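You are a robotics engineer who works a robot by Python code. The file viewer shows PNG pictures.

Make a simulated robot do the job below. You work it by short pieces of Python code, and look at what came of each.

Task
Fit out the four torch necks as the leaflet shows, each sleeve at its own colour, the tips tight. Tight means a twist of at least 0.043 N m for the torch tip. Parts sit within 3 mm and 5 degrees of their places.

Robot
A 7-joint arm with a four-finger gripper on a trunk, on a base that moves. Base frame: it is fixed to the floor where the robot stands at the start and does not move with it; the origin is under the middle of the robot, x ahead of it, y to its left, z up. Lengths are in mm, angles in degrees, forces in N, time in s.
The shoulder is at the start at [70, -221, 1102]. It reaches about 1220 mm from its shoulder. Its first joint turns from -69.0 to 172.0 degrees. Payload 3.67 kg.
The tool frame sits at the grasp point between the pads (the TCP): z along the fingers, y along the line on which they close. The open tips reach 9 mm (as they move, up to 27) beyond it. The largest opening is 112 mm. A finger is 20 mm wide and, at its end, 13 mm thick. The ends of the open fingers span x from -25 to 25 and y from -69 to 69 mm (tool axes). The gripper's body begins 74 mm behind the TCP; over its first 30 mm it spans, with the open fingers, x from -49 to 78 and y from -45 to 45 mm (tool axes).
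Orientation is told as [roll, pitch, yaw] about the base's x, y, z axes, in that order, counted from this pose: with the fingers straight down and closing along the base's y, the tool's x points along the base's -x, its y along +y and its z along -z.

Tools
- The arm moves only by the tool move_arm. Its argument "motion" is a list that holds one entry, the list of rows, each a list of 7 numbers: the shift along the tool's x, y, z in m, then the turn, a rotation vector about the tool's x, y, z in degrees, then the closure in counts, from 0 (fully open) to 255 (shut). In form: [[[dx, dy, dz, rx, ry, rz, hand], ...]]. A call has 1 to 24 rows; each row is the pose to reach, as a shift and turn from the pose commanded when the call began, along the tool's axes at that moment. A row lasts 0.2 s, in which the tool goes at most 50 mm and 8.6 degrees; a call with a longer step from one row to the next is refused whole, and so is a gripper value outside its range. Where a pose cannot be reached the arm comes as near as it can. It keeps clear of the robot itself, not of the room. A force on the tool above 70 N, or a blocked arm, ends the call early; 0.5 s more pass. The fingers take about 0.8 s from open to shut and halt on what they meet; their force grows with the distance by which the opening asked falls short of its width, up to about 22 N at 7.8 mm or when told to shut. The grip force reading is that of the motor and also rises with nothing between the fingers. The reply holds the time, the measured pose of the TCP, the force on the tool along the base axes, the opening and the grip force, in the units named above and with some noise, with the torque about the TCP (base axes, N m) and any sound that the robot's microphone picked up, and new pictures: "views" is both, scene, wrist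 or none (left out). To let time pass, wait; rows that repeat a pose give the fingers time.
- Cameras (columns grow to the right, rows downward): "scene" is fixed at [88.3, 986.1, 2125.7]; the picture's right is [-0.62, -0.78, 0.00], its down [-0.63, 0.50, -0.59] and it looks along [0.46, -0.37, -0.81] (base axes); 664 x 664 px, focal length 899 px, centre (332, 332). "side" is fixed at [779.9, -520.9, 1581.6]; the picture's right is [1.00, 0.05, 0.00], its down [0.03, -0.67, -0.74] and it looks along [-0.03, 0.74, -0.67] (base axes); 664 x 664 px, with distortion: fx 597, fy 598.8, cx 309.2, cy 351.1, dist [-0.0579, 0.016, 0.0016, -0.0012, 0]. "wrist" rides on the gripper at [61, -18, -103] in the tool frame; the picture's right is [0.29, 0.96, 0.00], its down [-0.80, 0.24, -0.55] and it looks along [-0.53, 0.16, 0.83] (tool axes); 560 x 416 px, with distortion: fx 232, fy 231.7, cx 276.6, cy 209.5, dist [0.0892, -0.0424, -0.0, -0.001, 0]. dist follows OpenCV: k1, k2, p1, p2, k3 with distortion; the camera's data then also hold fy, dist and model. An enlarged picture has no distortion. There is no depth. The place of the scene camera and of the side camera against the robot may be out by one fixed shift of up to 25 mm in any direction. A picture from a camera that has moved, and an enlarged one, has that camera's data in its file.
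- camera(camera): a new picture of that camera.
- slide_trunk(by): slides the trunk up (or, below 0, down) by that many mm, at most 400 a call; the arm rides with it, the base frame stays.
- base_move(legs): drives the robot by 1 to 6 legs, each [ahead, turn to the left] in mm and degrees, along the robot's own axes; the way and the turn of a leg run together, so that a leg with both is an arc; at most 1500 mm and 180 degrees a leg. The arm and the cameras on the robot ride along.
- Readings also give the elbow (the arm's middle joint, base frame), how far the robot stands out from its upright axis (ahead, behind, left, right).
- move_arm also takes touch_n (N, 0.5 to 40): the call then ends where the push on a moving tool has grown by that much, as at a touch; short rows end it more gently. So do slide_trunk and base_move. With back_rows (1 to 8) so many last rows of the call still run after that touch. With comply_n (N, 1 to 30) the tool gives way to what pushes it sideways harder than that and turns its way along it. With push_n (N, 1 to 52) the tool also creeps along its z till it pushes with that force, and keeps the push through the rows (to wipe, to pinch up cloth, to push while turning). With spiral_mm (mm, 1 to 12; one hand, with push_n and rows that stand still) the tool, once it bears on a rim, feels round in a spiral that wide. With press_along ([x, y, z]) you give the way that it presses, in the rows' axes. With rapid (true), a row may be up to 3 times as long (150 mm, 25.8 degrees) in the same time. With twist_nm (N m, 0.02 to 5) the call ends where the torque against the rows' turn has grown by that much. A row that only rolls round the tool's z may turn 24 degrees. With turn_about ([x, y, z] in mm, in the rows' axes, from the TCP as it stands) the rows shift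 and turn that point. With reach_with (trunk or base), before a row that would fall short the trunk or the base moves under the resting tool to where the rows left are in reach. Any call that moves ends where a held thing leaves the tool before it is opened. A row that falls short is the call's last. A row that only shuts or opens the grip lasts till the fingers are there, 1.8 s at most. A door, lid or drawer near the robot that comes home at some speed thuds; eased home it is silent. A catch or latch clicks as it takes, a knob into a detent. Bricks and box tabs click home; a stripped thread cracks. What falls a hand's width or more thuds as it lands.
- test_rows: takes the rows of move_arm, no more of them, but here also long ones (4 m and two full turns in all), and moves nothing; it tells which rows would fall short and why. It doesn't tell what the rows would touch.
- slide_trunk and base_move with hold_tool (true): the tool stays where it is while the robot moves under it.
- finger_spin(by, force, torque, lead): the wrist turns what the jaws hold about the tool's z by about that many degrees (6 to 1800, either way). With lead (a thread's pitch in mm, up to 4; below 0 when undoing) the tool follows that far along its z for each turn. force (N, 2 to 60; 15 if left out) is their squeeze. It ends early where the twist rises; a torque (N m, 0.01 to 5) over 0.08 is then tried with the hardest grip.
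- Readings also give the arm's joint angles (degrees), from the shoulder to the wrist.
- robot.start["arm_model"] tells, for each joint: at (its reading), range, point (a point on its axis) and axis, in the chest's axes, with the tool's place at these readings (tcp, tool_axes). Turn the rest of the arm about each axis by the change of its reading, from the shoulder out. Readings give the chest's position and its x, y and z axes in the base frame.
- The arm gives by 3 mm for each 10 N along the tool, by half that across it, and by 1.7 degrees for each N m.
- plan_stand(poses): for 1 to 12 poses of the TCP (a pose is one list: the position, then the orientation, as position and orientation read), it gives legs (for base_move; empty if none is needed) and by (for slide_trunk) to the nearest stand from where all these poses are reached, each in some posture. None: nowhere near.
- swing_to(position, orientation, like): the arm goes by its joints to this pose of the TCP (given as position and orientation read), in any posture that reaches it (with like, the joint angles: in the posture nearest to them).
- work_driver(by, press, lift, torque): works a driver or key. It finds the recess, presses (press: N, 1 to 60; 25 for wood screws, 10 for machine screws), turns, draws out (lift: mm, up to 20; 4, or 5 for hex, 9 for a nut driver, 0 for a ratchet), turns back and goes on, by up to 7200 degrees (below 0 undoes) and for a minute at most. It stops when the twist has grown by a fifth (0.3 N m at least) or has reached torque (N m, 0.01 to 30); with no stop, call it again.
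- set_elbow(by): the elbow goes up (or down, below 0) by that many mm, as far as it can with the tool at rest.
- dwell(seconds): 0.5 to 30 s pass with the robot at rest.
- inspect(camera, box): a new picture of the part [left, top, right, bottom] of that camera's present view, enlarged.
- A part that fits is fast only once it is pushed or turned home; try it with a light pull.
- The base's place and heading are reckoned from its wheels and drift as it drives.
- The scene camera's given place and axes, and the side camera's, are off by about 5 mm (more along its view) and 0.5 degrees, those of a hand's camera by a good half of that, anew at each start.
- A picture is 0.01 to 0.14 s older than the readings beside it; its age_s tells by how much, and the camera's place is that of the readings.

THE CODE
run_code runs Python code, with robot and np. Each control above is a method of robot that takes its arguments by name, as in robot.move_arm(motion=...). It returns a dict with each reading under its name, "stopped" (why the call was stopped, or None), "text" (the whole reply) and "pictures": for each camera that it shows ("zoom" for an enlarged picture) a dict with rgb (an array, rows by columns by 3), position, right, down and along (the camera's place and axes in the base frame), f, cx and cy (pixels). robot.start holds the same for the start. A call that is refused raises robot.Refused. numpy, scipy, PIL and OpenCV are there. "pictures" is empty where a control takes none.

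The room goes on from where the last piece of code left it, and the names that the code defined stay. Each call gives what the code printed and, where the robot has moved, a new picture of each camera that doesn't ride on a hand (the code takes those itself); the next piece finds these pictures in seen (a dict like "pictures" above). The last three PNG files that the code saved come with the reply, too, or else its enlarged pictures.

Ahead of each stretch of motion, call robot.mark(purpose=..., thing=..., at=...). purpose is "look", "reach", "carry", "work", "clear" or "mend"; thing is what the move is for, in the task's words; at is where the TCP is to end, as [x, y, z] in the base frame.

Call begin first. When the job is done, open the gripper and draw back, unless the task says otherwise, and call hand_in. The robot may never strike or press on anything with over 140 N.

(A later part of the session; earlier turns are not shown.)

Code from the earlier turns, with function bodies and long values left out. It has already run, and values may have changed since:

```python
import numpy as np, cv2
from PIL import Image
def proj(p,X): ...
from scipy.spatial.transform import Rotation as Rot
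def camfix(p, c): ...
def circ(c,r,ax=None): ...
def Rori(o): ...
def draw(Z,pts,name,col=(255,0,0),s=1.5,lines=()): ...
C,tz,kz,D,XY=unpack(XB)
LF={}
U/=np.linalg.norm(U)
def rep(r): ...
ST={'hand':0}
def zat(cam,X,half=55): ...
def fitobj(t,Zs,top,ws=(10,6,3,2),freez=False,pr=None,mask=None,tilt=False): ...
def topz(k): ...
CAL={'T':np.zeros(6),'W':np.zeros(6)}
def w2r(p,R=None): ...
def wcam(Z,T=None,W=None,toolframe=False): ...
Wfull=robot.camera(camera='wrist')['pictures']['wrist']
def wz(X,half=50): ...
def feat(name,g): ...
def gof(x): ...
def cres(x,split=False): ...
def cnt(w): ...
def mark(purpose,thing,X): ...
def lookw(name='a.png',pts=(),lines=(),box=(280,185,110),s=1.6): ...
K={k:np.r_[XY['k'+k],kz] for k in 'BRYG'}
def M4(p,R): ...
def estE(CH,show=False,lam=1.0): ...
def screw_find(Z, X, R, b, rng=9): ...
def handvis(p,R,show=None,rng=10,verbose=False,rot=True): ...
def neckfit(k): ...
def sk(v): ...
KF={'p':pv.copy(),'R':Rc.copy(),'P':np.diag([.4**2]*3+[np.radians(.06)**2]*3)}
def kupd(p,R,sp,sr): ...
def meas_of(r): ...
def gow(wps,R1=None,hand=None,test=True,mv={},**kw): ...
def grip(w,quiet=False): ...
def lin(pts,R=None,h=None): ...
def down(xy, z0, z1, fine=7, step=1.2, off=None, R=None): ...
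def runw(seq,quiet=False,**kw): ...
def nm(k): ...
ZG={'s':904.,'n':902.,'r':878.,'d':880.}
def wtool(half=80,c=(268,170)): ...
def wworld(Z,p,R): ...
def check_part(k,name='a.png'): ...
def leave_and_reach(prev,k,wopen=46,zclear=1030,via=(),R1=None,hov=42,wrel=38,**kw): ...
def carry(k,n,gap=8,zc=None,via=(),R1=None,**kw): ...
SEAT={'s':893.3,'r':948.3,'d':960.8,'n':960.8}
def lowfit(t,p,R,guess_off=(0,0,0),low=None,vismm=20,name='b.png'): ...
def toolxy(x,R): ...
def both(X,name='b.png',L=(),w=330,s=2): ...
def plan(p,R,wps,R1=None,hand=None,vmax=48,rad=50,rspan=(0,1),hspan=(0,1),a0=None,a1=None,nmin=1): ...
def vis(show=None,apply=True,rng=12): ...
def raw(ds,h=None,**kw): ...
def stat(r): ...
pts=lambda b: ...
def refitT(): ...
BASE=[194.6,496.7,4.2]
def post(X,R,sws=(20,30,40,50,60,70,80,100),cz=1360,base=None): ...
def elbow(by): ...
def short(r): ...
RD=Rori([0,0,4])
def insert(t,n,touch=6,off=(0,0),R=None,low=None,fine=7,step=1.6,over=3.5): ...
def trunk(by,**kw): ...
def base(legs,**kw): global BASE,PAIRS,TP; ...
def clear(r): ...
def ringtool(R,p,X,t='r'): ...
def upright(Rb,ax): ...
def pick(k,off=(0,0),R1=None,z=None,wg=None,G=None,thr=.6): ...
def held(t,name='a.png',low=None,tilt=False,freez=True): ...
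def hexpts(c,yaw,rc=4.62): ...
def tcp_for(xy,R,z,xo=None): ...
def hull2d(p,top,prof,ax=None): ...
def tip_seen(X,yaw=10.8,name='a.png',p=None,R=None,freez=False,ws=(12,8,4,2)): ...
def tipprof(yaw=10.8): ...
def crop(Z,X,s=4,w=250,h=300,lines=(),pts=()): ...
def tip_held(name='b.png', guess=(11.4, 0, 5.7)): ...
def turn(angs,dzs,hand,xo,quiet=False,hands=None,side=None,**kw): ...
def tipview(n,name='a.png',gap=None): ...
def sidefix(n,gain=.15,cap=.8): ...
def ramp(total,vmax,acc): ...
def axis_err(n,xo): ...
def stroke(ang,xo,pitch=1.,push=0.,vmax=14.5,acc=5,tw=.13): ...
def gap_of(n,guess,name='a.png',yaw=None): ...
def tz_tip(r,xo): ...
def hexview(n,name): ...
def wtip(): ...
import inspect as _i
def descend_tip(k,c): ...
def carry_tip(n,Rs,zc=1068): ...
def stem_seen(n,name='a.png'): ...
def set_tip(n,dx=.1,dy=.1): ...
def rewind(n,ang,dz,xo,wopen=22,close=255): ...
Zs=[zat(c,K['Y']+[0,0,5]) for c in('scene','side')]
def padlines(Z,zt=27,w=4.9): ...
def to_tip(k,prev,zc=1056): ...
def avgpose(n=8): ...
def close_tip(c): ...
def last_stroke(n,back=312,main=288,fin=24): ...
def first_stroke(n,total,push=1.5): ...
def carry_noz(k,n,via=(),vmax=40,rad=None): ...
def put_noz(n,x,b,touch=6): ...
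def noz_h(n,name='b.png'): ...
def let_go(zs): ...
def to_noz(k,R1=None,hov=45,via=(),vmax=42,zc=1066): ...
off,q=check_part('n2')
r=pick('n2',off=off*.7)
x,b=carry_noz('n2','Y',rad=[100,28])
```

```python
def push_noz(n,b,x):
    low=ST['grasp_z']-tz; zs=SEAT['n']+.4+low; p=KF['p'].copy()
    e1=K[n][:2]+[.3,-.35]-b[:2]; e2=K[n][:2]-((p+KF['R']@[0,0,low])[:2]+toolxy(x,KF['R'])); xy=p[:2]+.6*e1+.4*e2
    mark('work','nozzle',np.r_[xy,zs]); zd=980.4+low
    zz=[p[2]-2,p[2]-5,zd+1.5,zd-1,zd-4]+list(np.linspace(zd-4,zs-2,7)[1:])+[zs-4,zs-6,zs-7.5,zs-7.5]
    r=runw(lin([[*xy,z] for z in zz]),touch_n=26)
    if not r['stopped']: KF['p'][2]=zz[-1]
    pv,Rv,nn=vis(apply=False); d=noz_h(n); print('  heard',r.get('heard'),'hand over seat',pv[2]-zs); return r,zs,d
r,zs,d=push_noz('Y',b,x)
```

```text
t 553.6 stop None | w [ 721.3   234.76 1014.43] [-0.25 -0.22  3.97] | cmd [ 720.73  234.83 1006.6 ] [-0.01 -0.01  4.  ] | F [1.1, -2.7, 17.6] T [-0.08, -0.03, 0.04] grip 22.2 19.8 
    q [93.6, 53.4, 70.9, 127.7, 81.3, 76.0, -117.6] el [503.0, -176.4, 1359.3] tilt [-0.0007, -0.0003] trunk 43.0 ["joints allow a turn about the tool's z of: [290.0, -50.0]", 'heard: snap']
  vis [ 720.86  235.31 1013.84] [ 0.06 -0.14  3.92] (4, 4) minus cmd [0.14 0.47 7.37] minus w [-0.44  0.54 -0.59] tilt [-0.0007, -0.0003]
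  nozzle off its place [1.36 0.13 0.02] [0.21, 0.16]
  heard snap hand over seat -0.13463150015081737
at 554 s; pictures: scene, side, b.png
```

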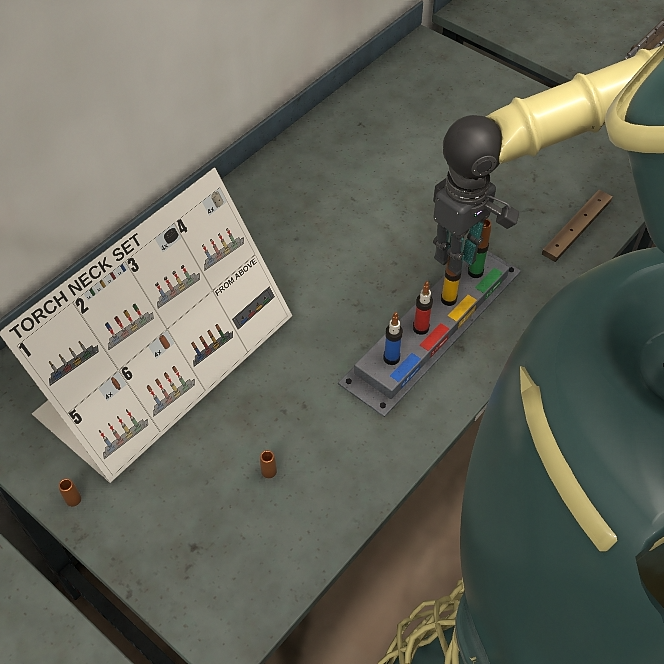

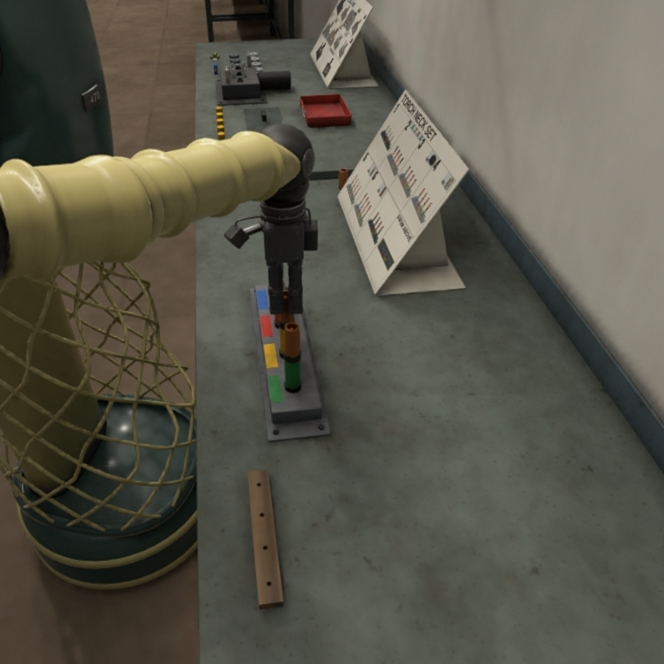

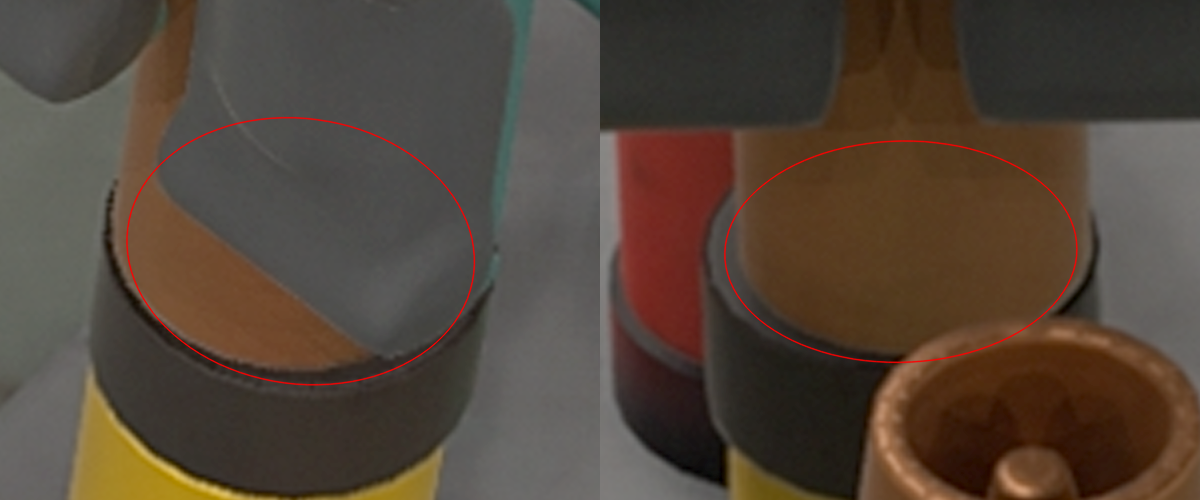

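```python
RB=Rori([0,0,11])
for hd in (-8.8,2,8,14):
    b_=[BASE[0],BASE[1],hd]; print('heading',hd)
    for nme,X in (('n1',np.r_[XY['n1'],902]),('n4',np.r_[XY['n4'],902]),('n4hi',np.r_[XY['n4'],1060]),('R',np.r_[K['R'][:2],1013]),('B',np.r_[K['B'][:2],1100])):
        print(' ',nme,end=''); post(X,RB,sws=(75,),cz=1350,base=b_)
print(BASE, LF)
```

```text
heading -8.8
  n1  sw 75 [ 88.  -1.  64. 110.  79.  67. -86.] margin 22 elbow chest [ 588. -176.  -31.] wrist [ 441.  239. -226.] leaflet 322
  n4  sw 75 [  83.  -30.   67.   58.   96.   70. -112.] margin -7 elbow chest [498.  68. -66.] wrist [ 550.  519. -226.] leaflet 137
  n4hi  sw 75 [  94.  -27.   77.   64.  100.   78. -110.] margin -4 elbow chest [515.  48.  25.] wrist [550. 519. -68.] leaflet 218
  R  sw 75 [  98.   43.   65.  130.   82.   71. -113.] margin 14 elbow chest [ 471. -552.   42.] wrist [ 533. -102. -115.] leaflet 384
  B  sw 75 [ 104.   35.   72.  131.   92.   75. -105.] margin 13 elbow chest [ 505. -491.   97.] wrist [506. -26. -28.] leaflet 408
heading 2
  n1  sw 75 [ 89.   9.  64. 115.  77.  67. -80.] margin 29 elbow chest [ 588. -274.  -30.] wrist [ 478.  152. -226.] leaflet 317
  n4  sw 75 [  85.  -17.   68.   67.   94.   69. -105.] margin 6 elbow chest [554. -36. -58.] wrist [ 637.  407. -226.] leaflet 137
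  n4hi  sw 75 [  95.  -14.   76.   73.   99.   77. -104.] margin 9 elbow chest [564. -58.  33.] wrist [637. 407. -68.] leaflet 218
  R  sw 75 [ 101.   56.   61.  135.   80.   72. -110.] margin 9 elbow chest [ 381. -637.   43.] wrist [ 505. -200. -115.] leaflet 384
  B  sw 75 [ 107.   47.   67.  137.   91.   75. -102.] margin 7 elbow chest [ 434. -581.   99.] wrist [ 492. -120.  -28.] leaflet 408
heading 8
  n1  sw 75 [ 89.  16.  63. 118.  75.  67. -77.] margin 26 elbow chest [ 579. -330.  -29.] wrist [ 491.  101. -226.] leaflet 309
  n4  sw 75 [  85.  -10.   68.   71.   92.   69. -102.] margin 13 elbow chest [ 574. -100.  -54.] wrist [ 676.  338. -226.] leaflet 137
  n4hi  sw 75 [  95.   -7.   76.   77.   98.   77. -100.] margin 16 elbow chest [ 580. -122.   37.] wrist [676. 338. -68.] leaflet 218
  R  sw 75 [ 104.   64.   57.  138.   78.   72. -109.] margin 6 elbow chest [ 320. -677.   42.] wrist [ 481. -251. -115.] leaflet 384
  B  sw 75 [ 111.   54.   63.  140.   90.   74. -100.] margin 4 elbow chest [ 383. -626.  100.] wrist [ 477. -171.  -28.] leaflet 408
heading 14
  n1  sw 75 [ 89.  22.  62. 121.  73.  67. -74.] margin 23 elbow chest [ 564. -386.  -30.] wrist [ 499.   49. -226.] leaflet 298
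  n4  sw 75 [ 86.  -2.  69.  76.  91.  68. -98.] margin 21 elbow chest [ 586. -166.  -50.] wrist [ 708.  265. -226.] leaflet 136
  n4hi  sw 75 [ 96.   0.  75.  82.  98.  76. -97.] margin 23 elbow chest [ 588. -188.   41.] wrist [708. 265. -68.] leaflet 218
  R  sw 75 [ 110.   72.   49.  141.   77.   72. -109.] margin 3 elbow chest [ 251. -708.   41.] wrist [ 452. -300. -115.] leaflet 384
  B  sw 75 [116.  62.  57. 143.  89.  74. -99.] margin 1 elbow chest [ 325. -665.  101.] wrist [ 457. -220.  -28.] leaflet 408
[194.2, 495.2, np.float64(-8.841562934033306)] {'bn': (array([879.95, 457.32, 850.38]), [3.284027407957921, 3.28402740795787]), 'tn': (array([1029.38,  480.33, 1112.46]), [0.12271919994047041, 0.12271919994093622]), 'tf': (array([ 950.34,  893.56, 1111.87]), [1.0457444156968196, 1.0457444156969284]), 'bf': (array([803.12, 868.29, 849.56]), [1.5436472476836691, 1.5436472476840664])}
at 554 s; pictures: none, as the robot has not moved
```

```python
let_go(zs); to_noz('n1'); off,q=check_part('n1'); noz_h('Y')
```

```text
t 558.8 stop None | w [667.46 664.31 942.86] [-0.09  0.1   3.84] | cmd [667.1  663.84 943.17] [-0.01  0.    3.99] | F [0.6, 0.6, -0.4] T [-0.01, 0.0, -0.02] grip 45.3 0.1 
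    q [85.1, 2.0, 72.0, 112.1, 78.5, 75.3, -80.2] el [743.5, 207.0, 1295.8] tilt [0.0001, -0.0002] trunk 43.0 ["joints allow a turn about the tool's z of: [270.0, -90.0]"]
  forearm axis to leaflet edge 326 wrist u 779 wrist z 1165 chest z 1351.4
  vis [666.71 663.68 943.66] [-0.01  0.01  3.98] (0, 2) minus cmd [-0.39 -0.15  0.48] minus w [-0.75 -0.63  0.8 ] tilt [0.0001, -0.0002]
  wrist sees n1 off by [ 0.22 -0.44] [0.78]
  nozzle off its place [1.21 0.28 0.34] [0.28, 0.16]
at 559 s; pictures: scene, side, a.png, b.png
```

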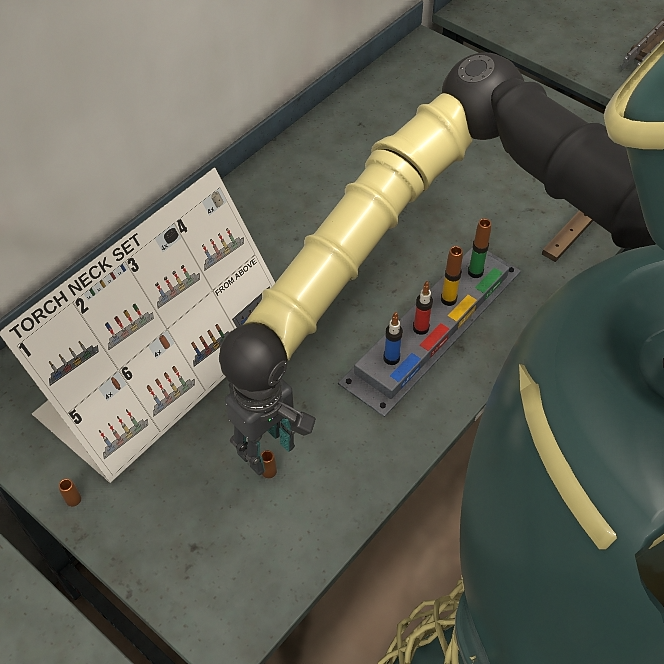

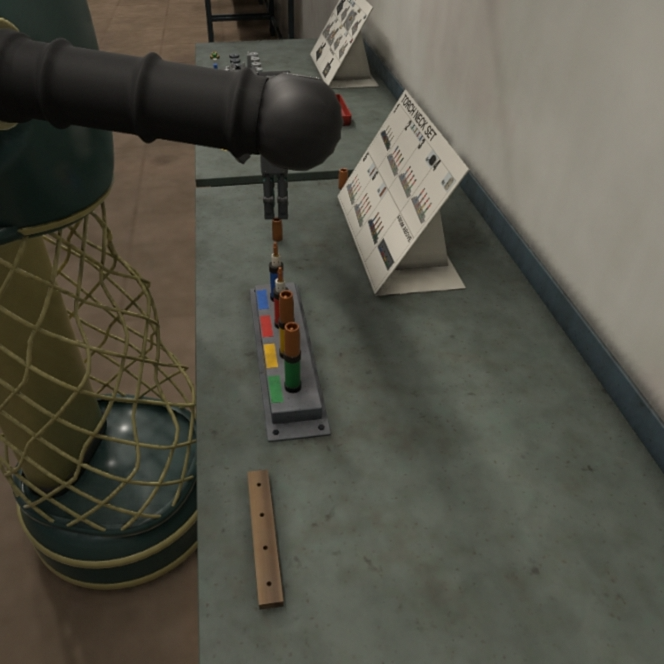

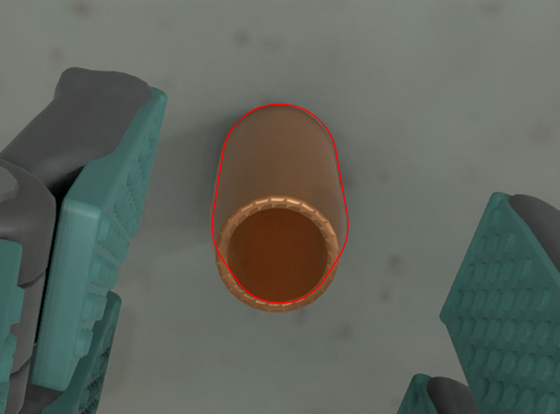

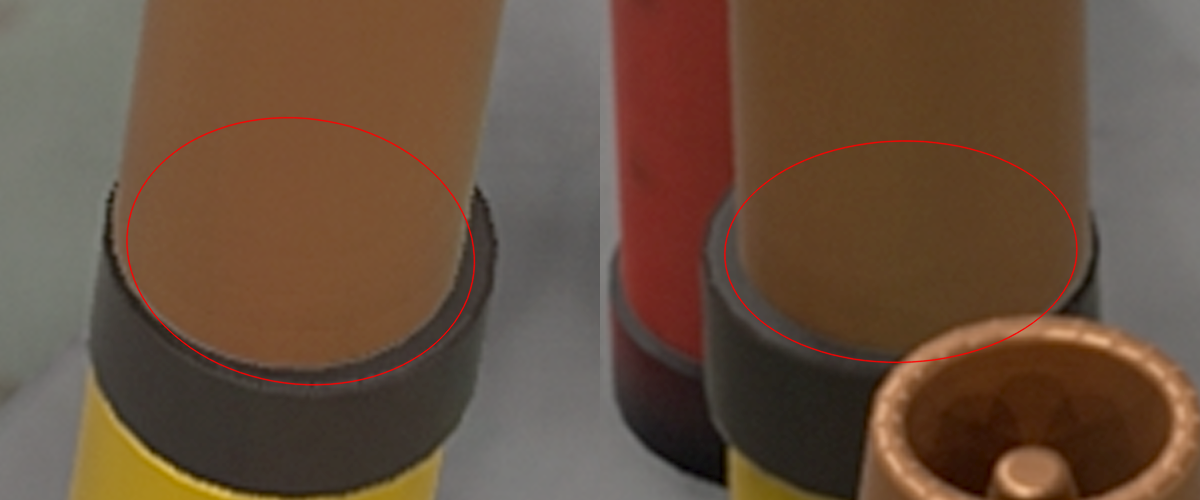

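```python
r=pick('n1',off=off*.7); x=held('n'); assert 20.5<r['grip_width']<24.5
x,b=carry_noz('n1','R',rad=[120,28])
```

```text
vis [666.62 662.94 902.21] [-0.    0.03  3.99] (0, 2) minus cmd [-0.26 -0.36  0.25] minus w [-0.04 -0.55  0.35] tilt [0.0002, -0.0002]
  part in tool [-0.17 -0.24  8.57] [0.81]
t 561.2 stop None | w [666.76 663.42 901.96] [-0.04  0.22  3.8 ] | cmd [666.86 663.33 901.96] [-0.    0.01  3.99] | F [-0.4, -0.7, 0.6] T [-0.03, -0.01, -0.03] grip 21.5 21.3 
    q [82.8, 1.6, 69.5, 110.2, 75.7, 73.4, -80.5] el [739.7, 206.4, 1265.0] tilt [0.0001, -0.0002] trunk 43.0 ['mean force: [0.22, -0.24, 0.31]', "joints allow a turn about the tool's z of: [270.0, -90.0]"]
  held: x,y (yaw 0), lower end [-0.28 -0.28] 53.23111885620773 expected 53.40384646241591 tilt% [-0. -0.] [0.59]
t 565.7 stop None | w [ 705.38  313.31 1043.65] [0.02 0.21 3.85] | cmd [ 705.45  313.27 1043.24] [-0.    0.01  4.  ] | F [0.4, 0.3, -1.0] T [0.01, 0.02, 0.01] grip 21.5 21.1 
    q [94.5, 45.9, 75.4, 130.6, 85.2, 79.5, -107.9] el [555.5, -137.2, 1356.7] tilt [0.0, -0.0005] trunk 43.0 ["joints allow a turn about the tool's z of: [280.0, -60.0]"]
  forearm axis to leaflet edge 396 wrist u 751 wrist z 1265 chest z 1336.5
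  vis [ 705.27  312.62 1043.15] [0.17 0.1  3.77] (4, 4) minus cmd [-0.18 -0.65 -0.09] minus w [-0.11 -0.69 -0.5 ] tilt [0.0, -0.0005]
  held: x,y (yaw 0), lower end [-0.23 -0.28] 53.297083583404955 expected 53.40384646241591 tilt% [ 0. -0.] [0.58]
  lower end [704.9  312.3  989.47] off tool axis [-0.41 -0.5 ] low 53.698322167880114 [0.19, 0.25]
  lower end minus neck [-0.59 -0.95  6.87]
at 566 s; pictures: scene, side, a.png, b.png
```

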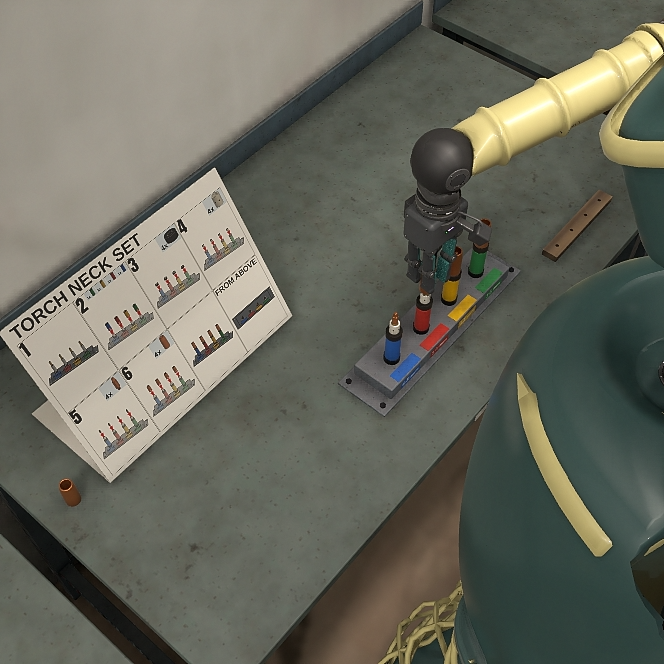

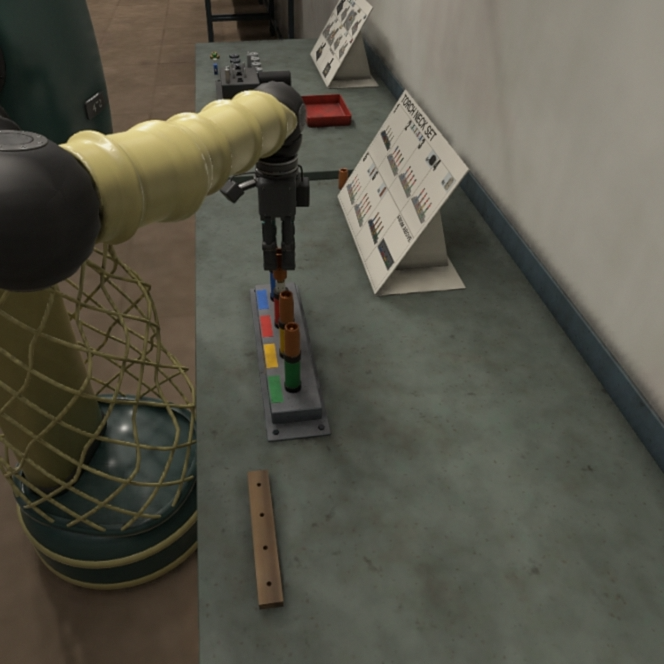

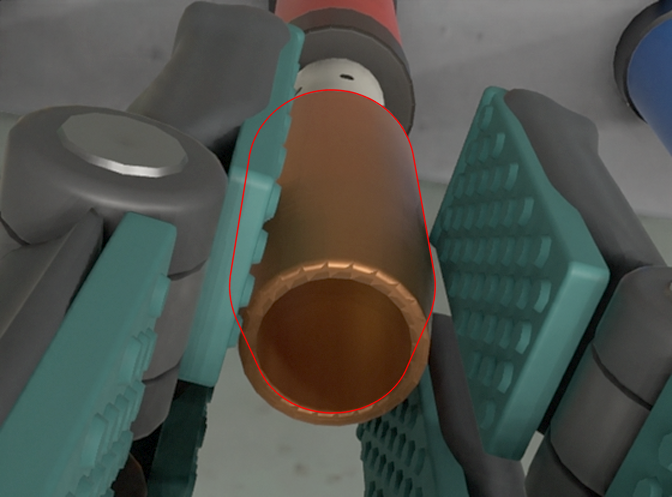

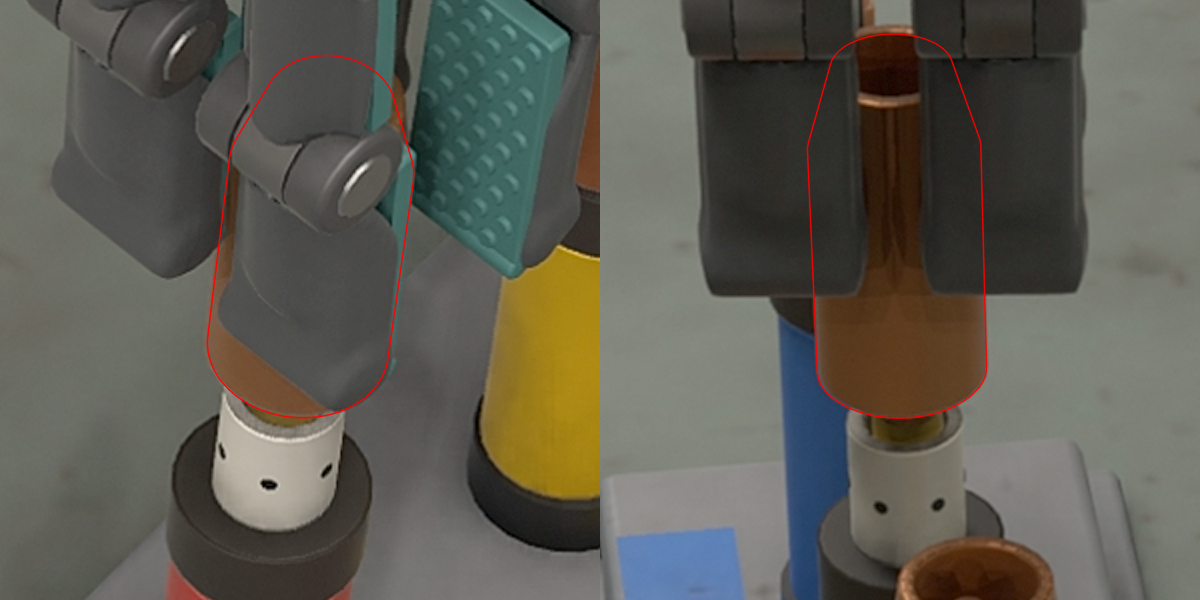

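```python
r,zs,d=push_noz('R',b+[.4,0,0],x)
```

```text
t 568.8 stop None | w [ 705.77  314.17 1013.15] [-0.11 -0.04  3.72] | cmd [ 705.76  313.51 1006.28] [-0.   -0.    3.99] | F [0.2, -2.3, 18.9] T [0.01, -0.04, 0.01] grip 21.5 21.3 
    q [92.8, 45.4, 73.3, 129.8, 82.0, 77.6, -107.5] el [562.4, -131.7, 1342.2] tilt [-0.0007, -0.0003] trunk 56.0 ["joints allow a turn about the tool's z of: [280.0, -60.0]", 'heard: snap']
  vis [ 705.79  313.68 1013.77] [ 0.15 -0.06  3.75] (4, 4) minus cmd [0.03 0.17 7.57] minus w [ 0.02 -0.49  0.63] tilt [-0.0007, -0.0003]
  nozzle off its place [-1.25  0.06  1.05] [0.16, 0.1]
  heard snap hand over seat 0.07046624417318981
at 569 s; pictures: scene, side, b.png
```

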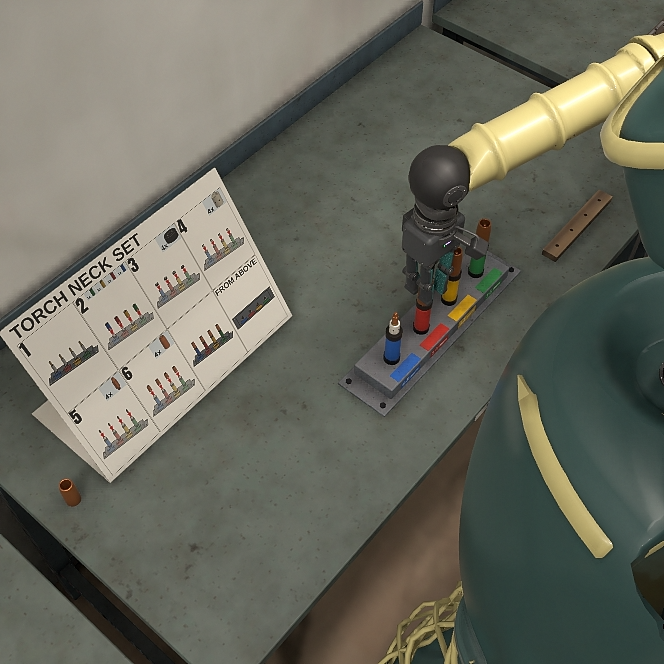

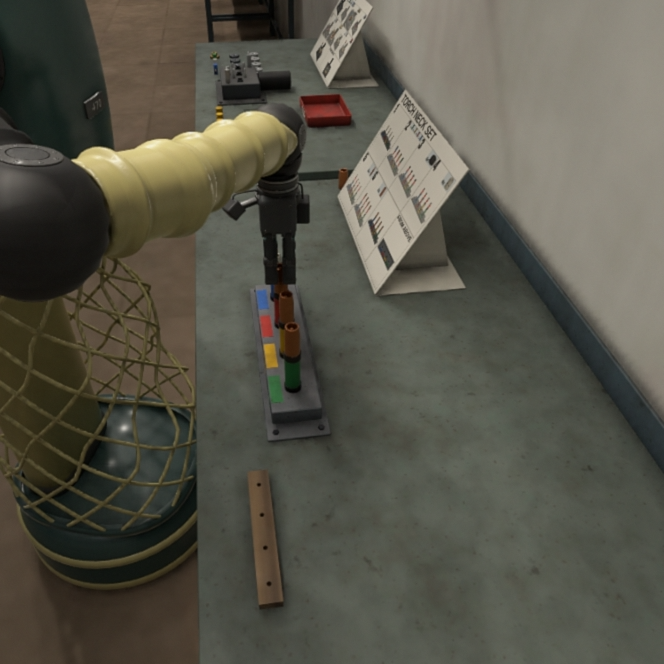

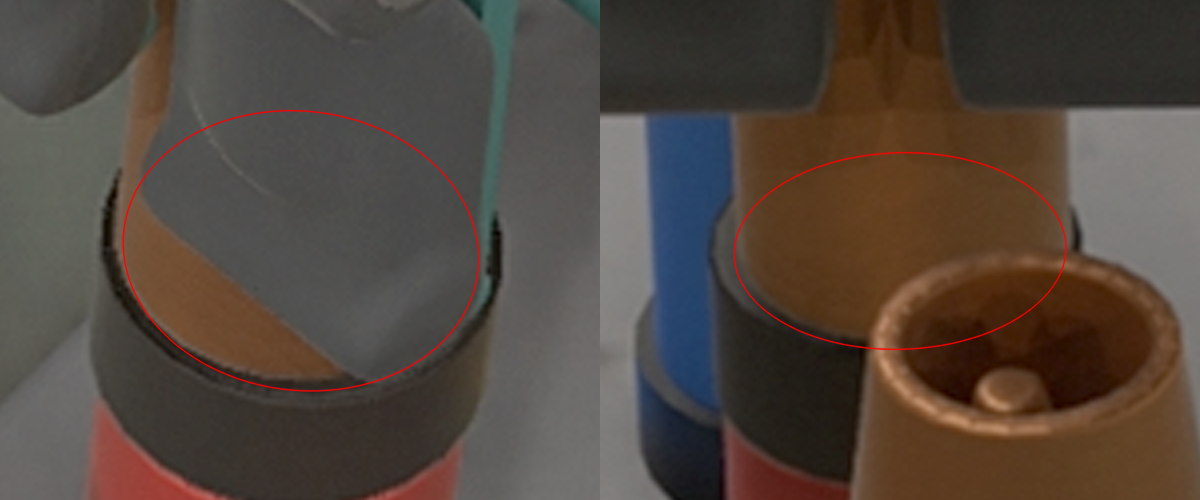

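```python
let_go(zs); p=KF['p'].copy()
gow([[*p[:2],1072]],hand=cnt(42),a0=12,a1=8)
mark('reach','nozzle',np.r_[XY['n4'],ZG['n']])
r=base([[0,12]]); p,Rv,nn=vis(rng=22); 
if min(nn)>=3: KF['p']=p.copy()
noz_h('R')
```

```text
t 571.0 stop None | w [ 706.69  312.69 1071.97] [ 0.14 -0.22  3.81] | cmd [ 705.82  313.37 1071.99] [ 0.   -0.01  3.98] | F [-0.2, -0.4, 0.6] T [0.02, 0.01, 0.0] grip 41.7 0.0 
    q [95.9, 46.4, 77.1, 131.1, 87.3, 80.7, -108.1] el [553.3, -136.6, 1375.3] tilt [0.0001, -0.0006] trunk 56.0 ["joints allow a turn about the tool's z of: [280.0, -60.0]"]
t 572.5 stop None | w [ 732.89  425.75 1071.43] [-0.07  0.05 16.31] | cmd [ 732.89  425.75 1071.99] [ 0.   -0.01 16.31] | F [-0.2, -0.3, 0.0] T [-0.01, -0.03, 0.01] grip 41.7 0.0 
    q [96.0, 46.2, 77.0, 131.0, 87.5, 80.9, -108.5] el [677.5, -52.1, 1374.6] tilt [0.0004, -0.0001] trunk 51.0 []
[193.8, 497.7, 3.1] [193.8, 495.8, np.float64(3.233224294195457)]
  vis [ 732.66  424.85 1072.07] [ 0.14  0.06 16.16] (4, 3) minus cmd [-0.22 -0.9   0.08] minus w [-0.22 -0.9   0.64] tilt [0.0004, -0.0001]
  nozzle off its place [0.61 0.19 0.42] [0.29, 0.12]
at 573 s; pictures: scene, side, b.png
```

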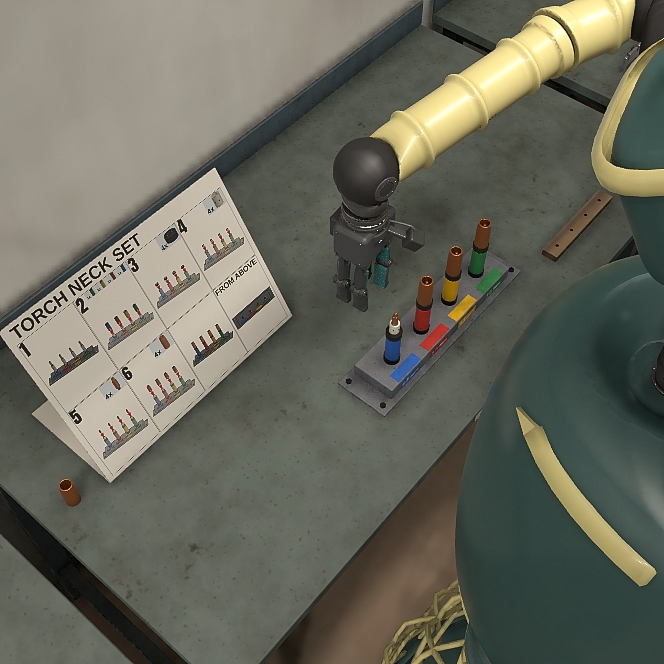

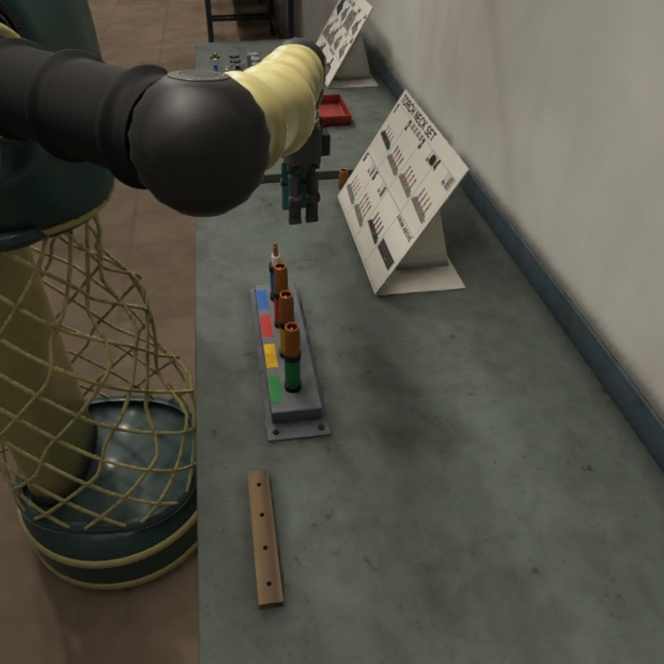

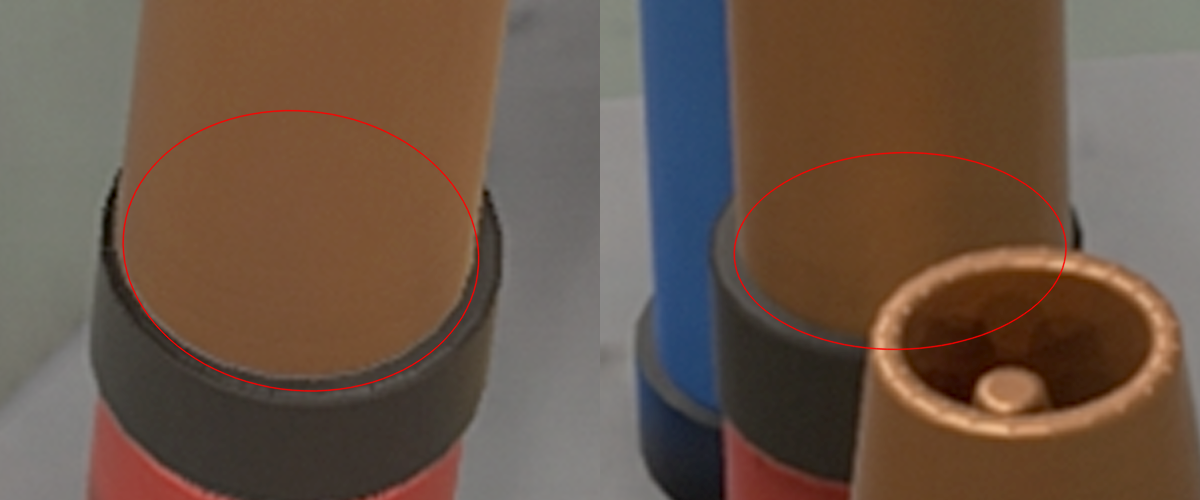

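```python
p=KF['p'].copy(); Hh=np.r_[XY['n4'],972]
r=gow([[*(XY['n4']-U[:2]*12),1066],Hh],RB,hand=cnt(42),rad=[60],vmax=40); clear(r)
off,q=check_part('n4')
pw=KF['p']; Rw=KF['R']
Z=zat('scene',np.r_[XY['n4'],930]); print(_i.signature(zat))
Wc=wworld(wtool(120,[280,208]),pw,Rw) if False else None
rr=robot.camera(camera='wrist'); Image.fromarray(rr['pictures']['wrist']['rgb']).resize((1120,832)).save('b.png')
```

```text
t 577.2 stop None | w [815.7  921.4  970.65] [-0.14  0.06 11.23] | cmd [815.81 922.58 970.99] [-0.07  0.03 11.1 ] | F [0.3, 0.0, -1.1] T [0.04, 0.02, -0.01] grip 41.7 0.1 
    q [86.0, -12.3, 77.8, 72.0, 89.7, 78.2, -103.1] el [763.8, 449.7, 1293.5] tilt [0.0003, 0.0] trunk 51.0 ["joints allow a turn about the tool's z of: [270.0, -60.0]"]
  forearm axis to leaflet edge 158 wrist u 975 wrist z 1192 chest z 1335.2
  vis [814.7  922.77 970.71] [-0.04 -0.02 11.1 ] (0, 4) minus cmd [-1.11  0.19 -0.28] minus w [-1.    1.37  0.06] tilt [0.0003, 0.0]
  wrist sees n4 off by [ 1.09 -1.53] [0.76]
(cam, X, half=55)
at 577 s; pictures: scene, side, a.png, b.png
```

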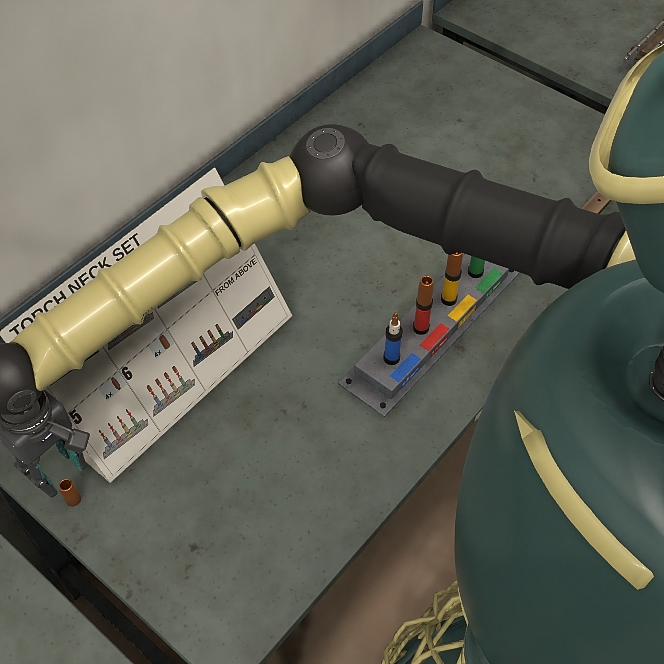

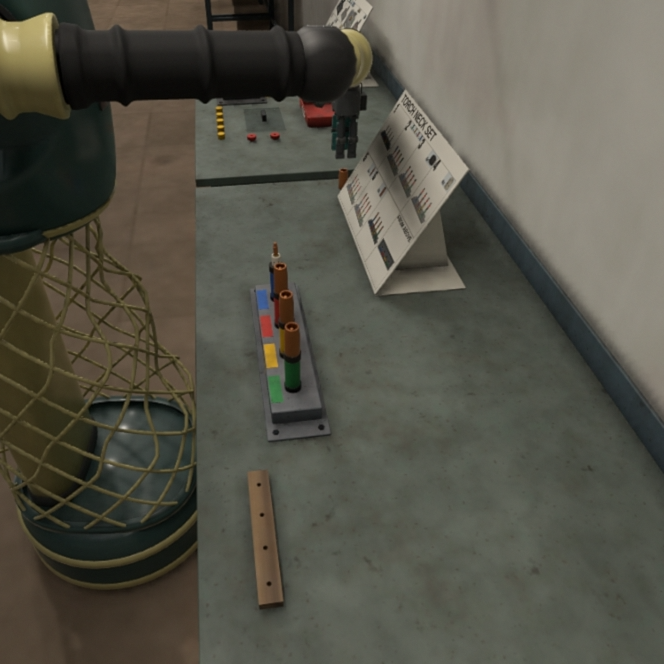

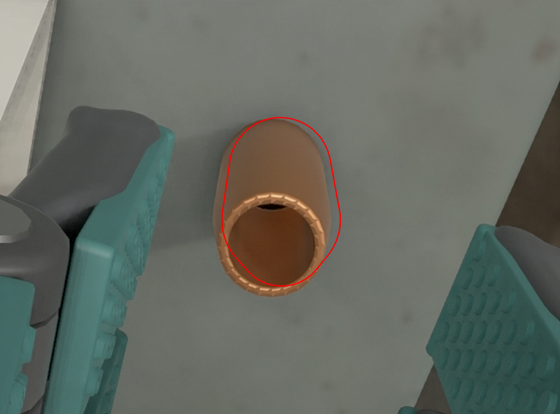

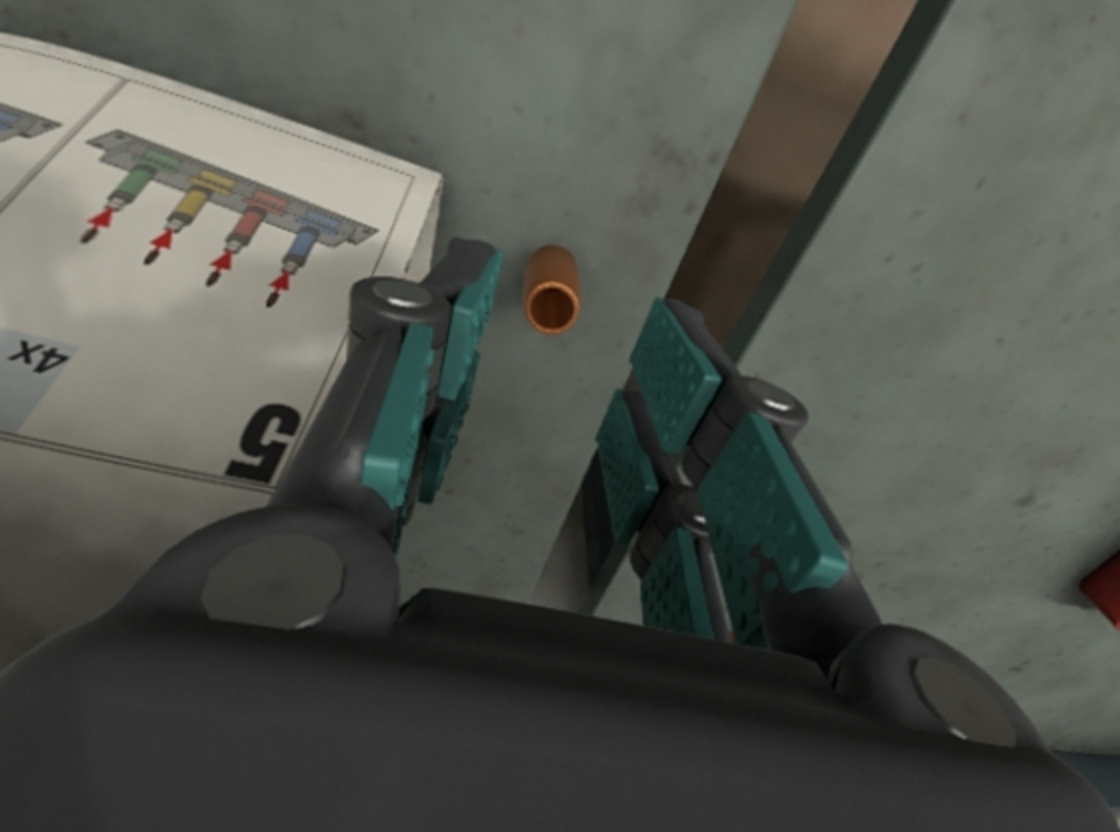

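```python
from scipy.optimize import least_squares
C=wcam(Wfull,toolframe=True)
def back(uv,axis,val):
    def mk(a):
        X=np.zeros(3); X[axis]=val; X[[i for i in range(3) if i!=axis]]=a; return X
    g=[0,0] if axis==2 else [-30,-10]
    s=least_squares(lambda a:proj(C,mk(a))-np.array(uv),g); return mk(s.x)
zt=KF['p'][2]-tz
print('leaflet corner',back((221,87),2,zt-1.5),'nozzle',KF['R'].T@(np.r_[XY['n4']+off,tz]-KF['p']))
print('knuckle outer',back((175,150),0,23),'knuckle centre',back((202,146),0,24),'base knuckle',back((137,290),0,25),'tip outer',back((226,121),0,24))
for t in(0,.25,.5,.75): print(KF['R'].T@(LF['bf'][0]*(1-t)+LF['tf'][0]*t-np.r_[XY['n4']+off,902]))
```

```text
leaflet corner [ 22.59 -55.1  120.99] nozzle [ -2.14  -0.3  122.49]
knuckle outer [ 23.   -42.4  -23.06] knuckle centre [ 24.   -35.77 -15.77] base knuckle [ 25.   -41.85 -95.54] tip outer [ 24.   -34.26  24.32]
[ 24.96 -50.31  52.52]
[-12.34 -51.28 -13.08]
[-49.64 -52.25 -78.67]
[ -86.94  -53.22 -144.26]
at 577 s; pictures: none, as the robot has not moved
```

```python
r=pick('n4',off=off*.8,R1=RB); x=held('n')
```

```text
Traceback (most recent call last):
  File "code69", line 5, in pick
    r=runw(seq,quiet=True); p,R,n=vis(apply=False); ok=min(n)>=2; ST['grasp_z']=(p[2] if ok else (KF['p'][2]+ST['w'][0][2])/2)
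                                  ~~~^^^^^^^^^^^^^
  File "code44", line 18, in vis
    p,R,n=handvis((KF['p']+ST['w'][0])/2,KF['R'],show,rng); print('  vis',p,oriR(R),n,'minus cmd',p-KF['p'],'minus w',p-ST['w'][0],'tilt',ST['r']['chest axes'][2][:2])
          ~~~~~~~^^^^^^^^^^^^^^^^^^^^^^^^^^^^^^^^^^^^^^^^^
  File "code29", line 19, in handvis
    Z=zat(cam,p+R@[0,0,-95]); d=Z['position']-p; d/=np.linalg.norm(d); b=np.sign(d@R[:,1]); pts=[]
  File "code20", line 3, in zat
    P0=camfix(SC if cam=='scene' else SD,C[cam]); u=proj(P0,X)
                                         ~^^^^^
KeyError: 'scene'
at 579 s; pictures: scene, side
```

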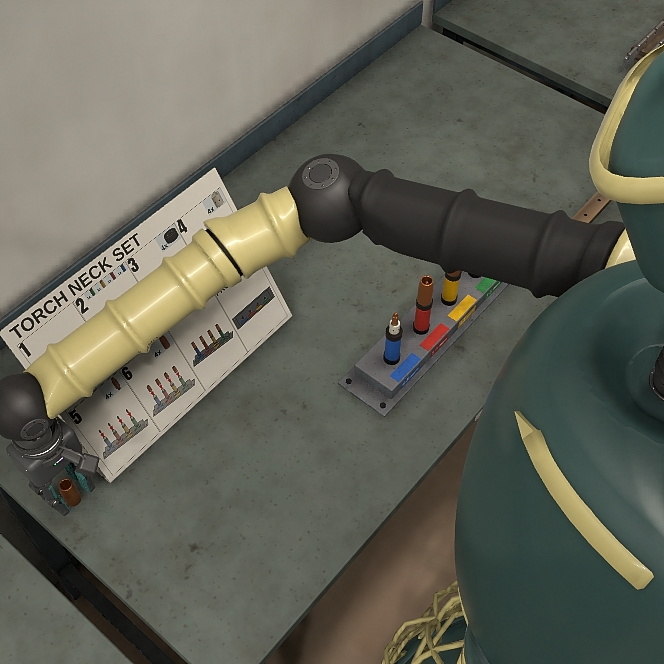

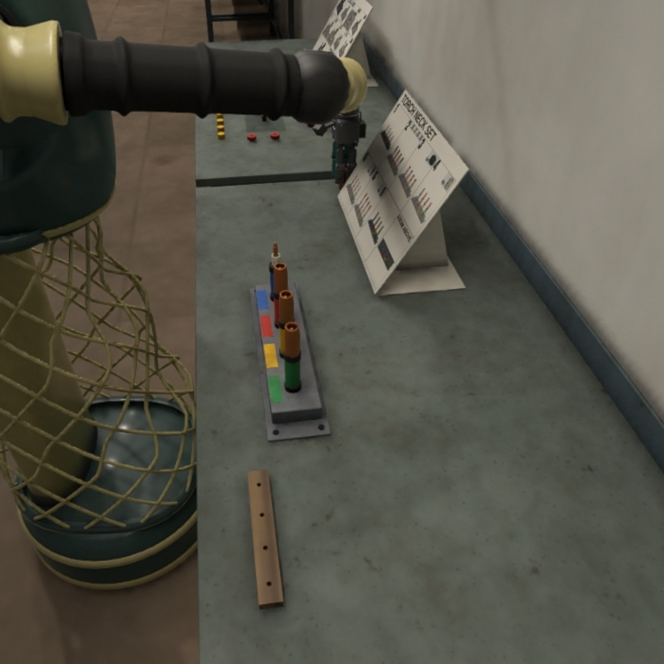

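```python
short(ST['r'])
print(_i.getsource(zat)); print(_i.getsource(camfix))
print({k:(v if not isinstance(v,np.ndarray) or v.size<10 else v.shape) for k,v in CAL.items()})
import gc
c=[o for o in gc.get_objects() if isinstance(o,dict) and 'scene' in o and 'side' in o and len(o)<8 and isinstance(o['scene'],np.ndarray) and o['scene'].size<10]
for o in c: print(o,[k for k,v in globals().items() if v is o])
import linecache
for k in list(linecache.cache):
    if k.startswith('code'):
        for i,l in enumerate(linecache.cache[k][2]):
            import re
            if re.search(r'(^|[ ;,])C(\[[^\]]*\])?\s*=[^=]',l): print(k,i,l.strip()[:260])
```

```text
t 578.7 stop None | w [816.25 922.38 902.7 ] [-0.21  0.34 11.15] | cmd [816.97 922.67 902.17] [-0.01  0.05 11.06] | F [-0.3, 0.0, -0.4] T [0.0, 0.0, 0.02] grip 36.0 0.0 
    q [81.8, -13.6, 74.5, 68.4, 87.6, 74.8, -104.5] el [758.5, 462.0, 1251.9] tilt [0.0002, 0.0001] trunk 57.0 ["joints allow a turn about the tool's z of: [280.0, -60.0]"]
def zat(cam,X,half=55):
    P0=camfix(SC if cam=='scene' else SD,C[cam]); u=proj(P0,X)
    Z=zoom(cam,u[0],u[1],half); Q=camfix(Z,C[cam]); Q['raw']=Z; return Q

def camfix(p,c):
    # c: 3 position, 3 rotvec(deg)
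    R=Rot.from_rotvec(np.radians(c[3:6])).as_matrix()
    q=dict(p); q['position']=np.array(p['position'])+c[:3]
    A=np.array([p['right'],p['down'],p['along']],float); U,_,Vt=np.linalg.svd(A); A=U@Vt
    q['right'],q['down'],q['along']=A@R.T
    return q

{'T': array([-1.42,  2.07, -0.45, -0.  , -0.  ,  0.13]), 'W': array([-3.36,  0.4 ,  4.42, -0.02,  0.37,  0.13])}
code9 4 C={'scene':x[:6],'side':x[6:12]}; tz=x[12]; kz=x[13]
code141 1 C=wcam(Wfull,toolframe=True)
at 579 s; pictures: none, as the robot has not moved
```

```python
C={}
for cam,Z_ in zip(('scene','side'),Zs):
    raw=Z_['raw']; A=np.array([raw['right'],raw['down'],raw['along']],float); u_,_,v_=np.linalg.svd(A); A=u_@v_
    B_=np.array([Z_['right'],Z_['down'],Z_['along']]); Rm=(A.T@B_).T
    C[cam]=np.r_[Z_['position']-np.array(raw['position']),Rot.from_matrix(Rm).as_rotvec(degrees=True)]; print(cam,raw['position'],C[cam])
noz_h('R')
p,R,n=vis(apply=False); ST['grasp_z']=(KF['p'][2]*2+p[2])/3
X=np.r_[XY['n4'],topz('n4')]; pp=KF['p']
u=proj(wcam(Wfull,toolframe=True),KF['R'].T@(X-[0,0,25]-pp)); Q=wworld(wtool(70,u),pp,KF['R']); x,info,_,H=fitobj('n',[Q],X,ws=(10,6,3,2),freez=True)
c=KF['R'].T@(x[:3]-[0,0,5]-pp); print('part in tool',c,info); draw(Q,[],'a.png',s=1,lines=H)
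```

```text
scene [  88.3  986.2 2125.7] [ 14.05   3.15 -14.25   0.47   0.34  -0.45]
side [ 779.8 -520.9 1581.6] [ 8.52  0.34 -9.91  0.07 -0.2  -0.16]
  nozzle off its place [0.55 0.22 0.49] [0.29, 0.13]
  vis [816.41 923.16 902.91] [ 0.01  0.07 11.05] (0, 4) minus cmd [-0.56  0.49  0.74] minus w [0.16 0.79 0.21] tilt [0.0002, 0.0001]
part in tool [-0.29  0.51  7.83] [0.22]
at 579 s; pictures: b.png, a.png
```

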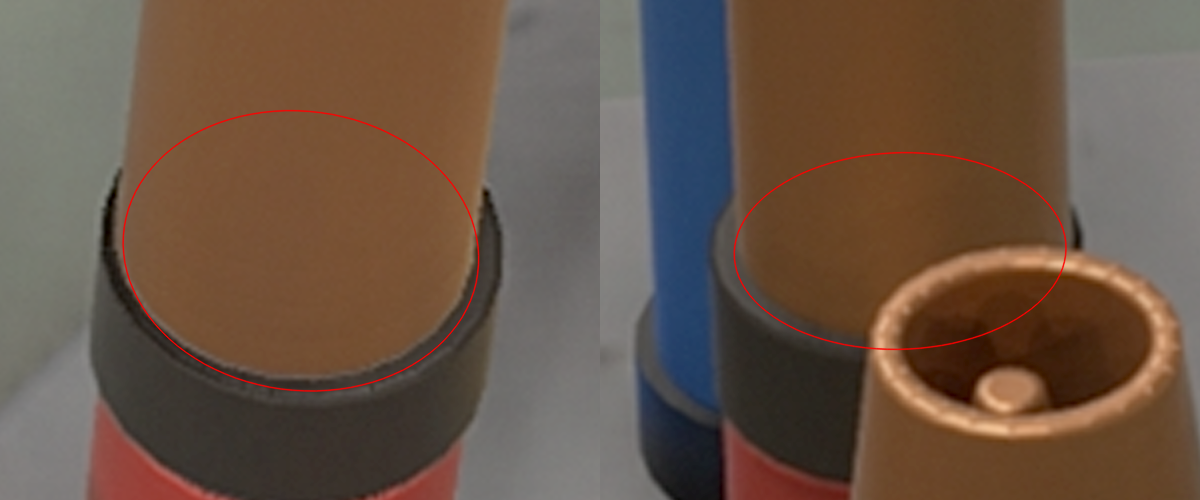

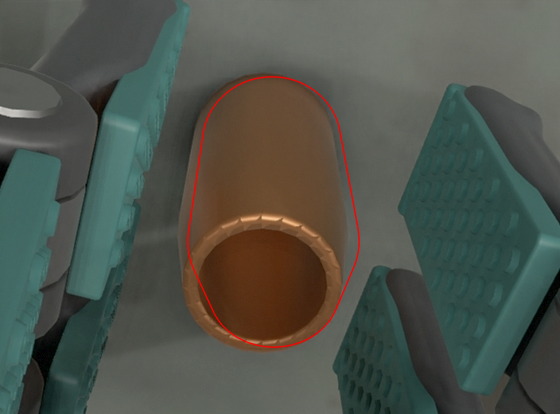

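```python
X=np.r_[(pp+KF['R']@[0.1,-1.2,0])[:2],topz('n4')]
x,info,_,H=fitobj('n',[Q],X,ws=(12,8,4,2))
c=KF['R'].T@(x[:3]-[0,0,5]-pp); print('part in tool',c,info); draw(Q,[],'b.png',s=1,lines=H)
assert info[0]>.55 and np.abs(c[:2]).max()<3
e=KF['R']@np.r_[c[:2],0]; e[2]=0; q=KF['p']+e
r=runw([(q,KF['R'],cnt(29)),(q,KF['R'],cnt(12))]); x=held('n')
```

```text
part in tool [-0.39 -1.02  8.77] [0.84]
t 579.4 stop None | w [817.24 922.46 901.84] [-0.22  0.29 11.16] | cmd [817.41 921.94 902.03] [-0.03  0.08 11.08] | F [-0.4, -1.0, -0.4] T [-0.02, -0.02, -0.02] grip 21.7 19.5 
    q [81.8, -13.5, 74.5, 68.4, 87.6, 74.8, -104.6] el [757.8, 462.1, 1253.7] tilt [0.0002, 0.0001] trunk 57.0 ["joints allow a turn about the tool's z of: [280.0, -60.0]"]
  held: x,y (yaw 0), lower end [-0.57 -0.18] 52.72393037705888 expected 53.91011156888021 tilt% [ 0. -0.] [0.55]
at 579 s; pictures: scene, side, b.png, a.png
```

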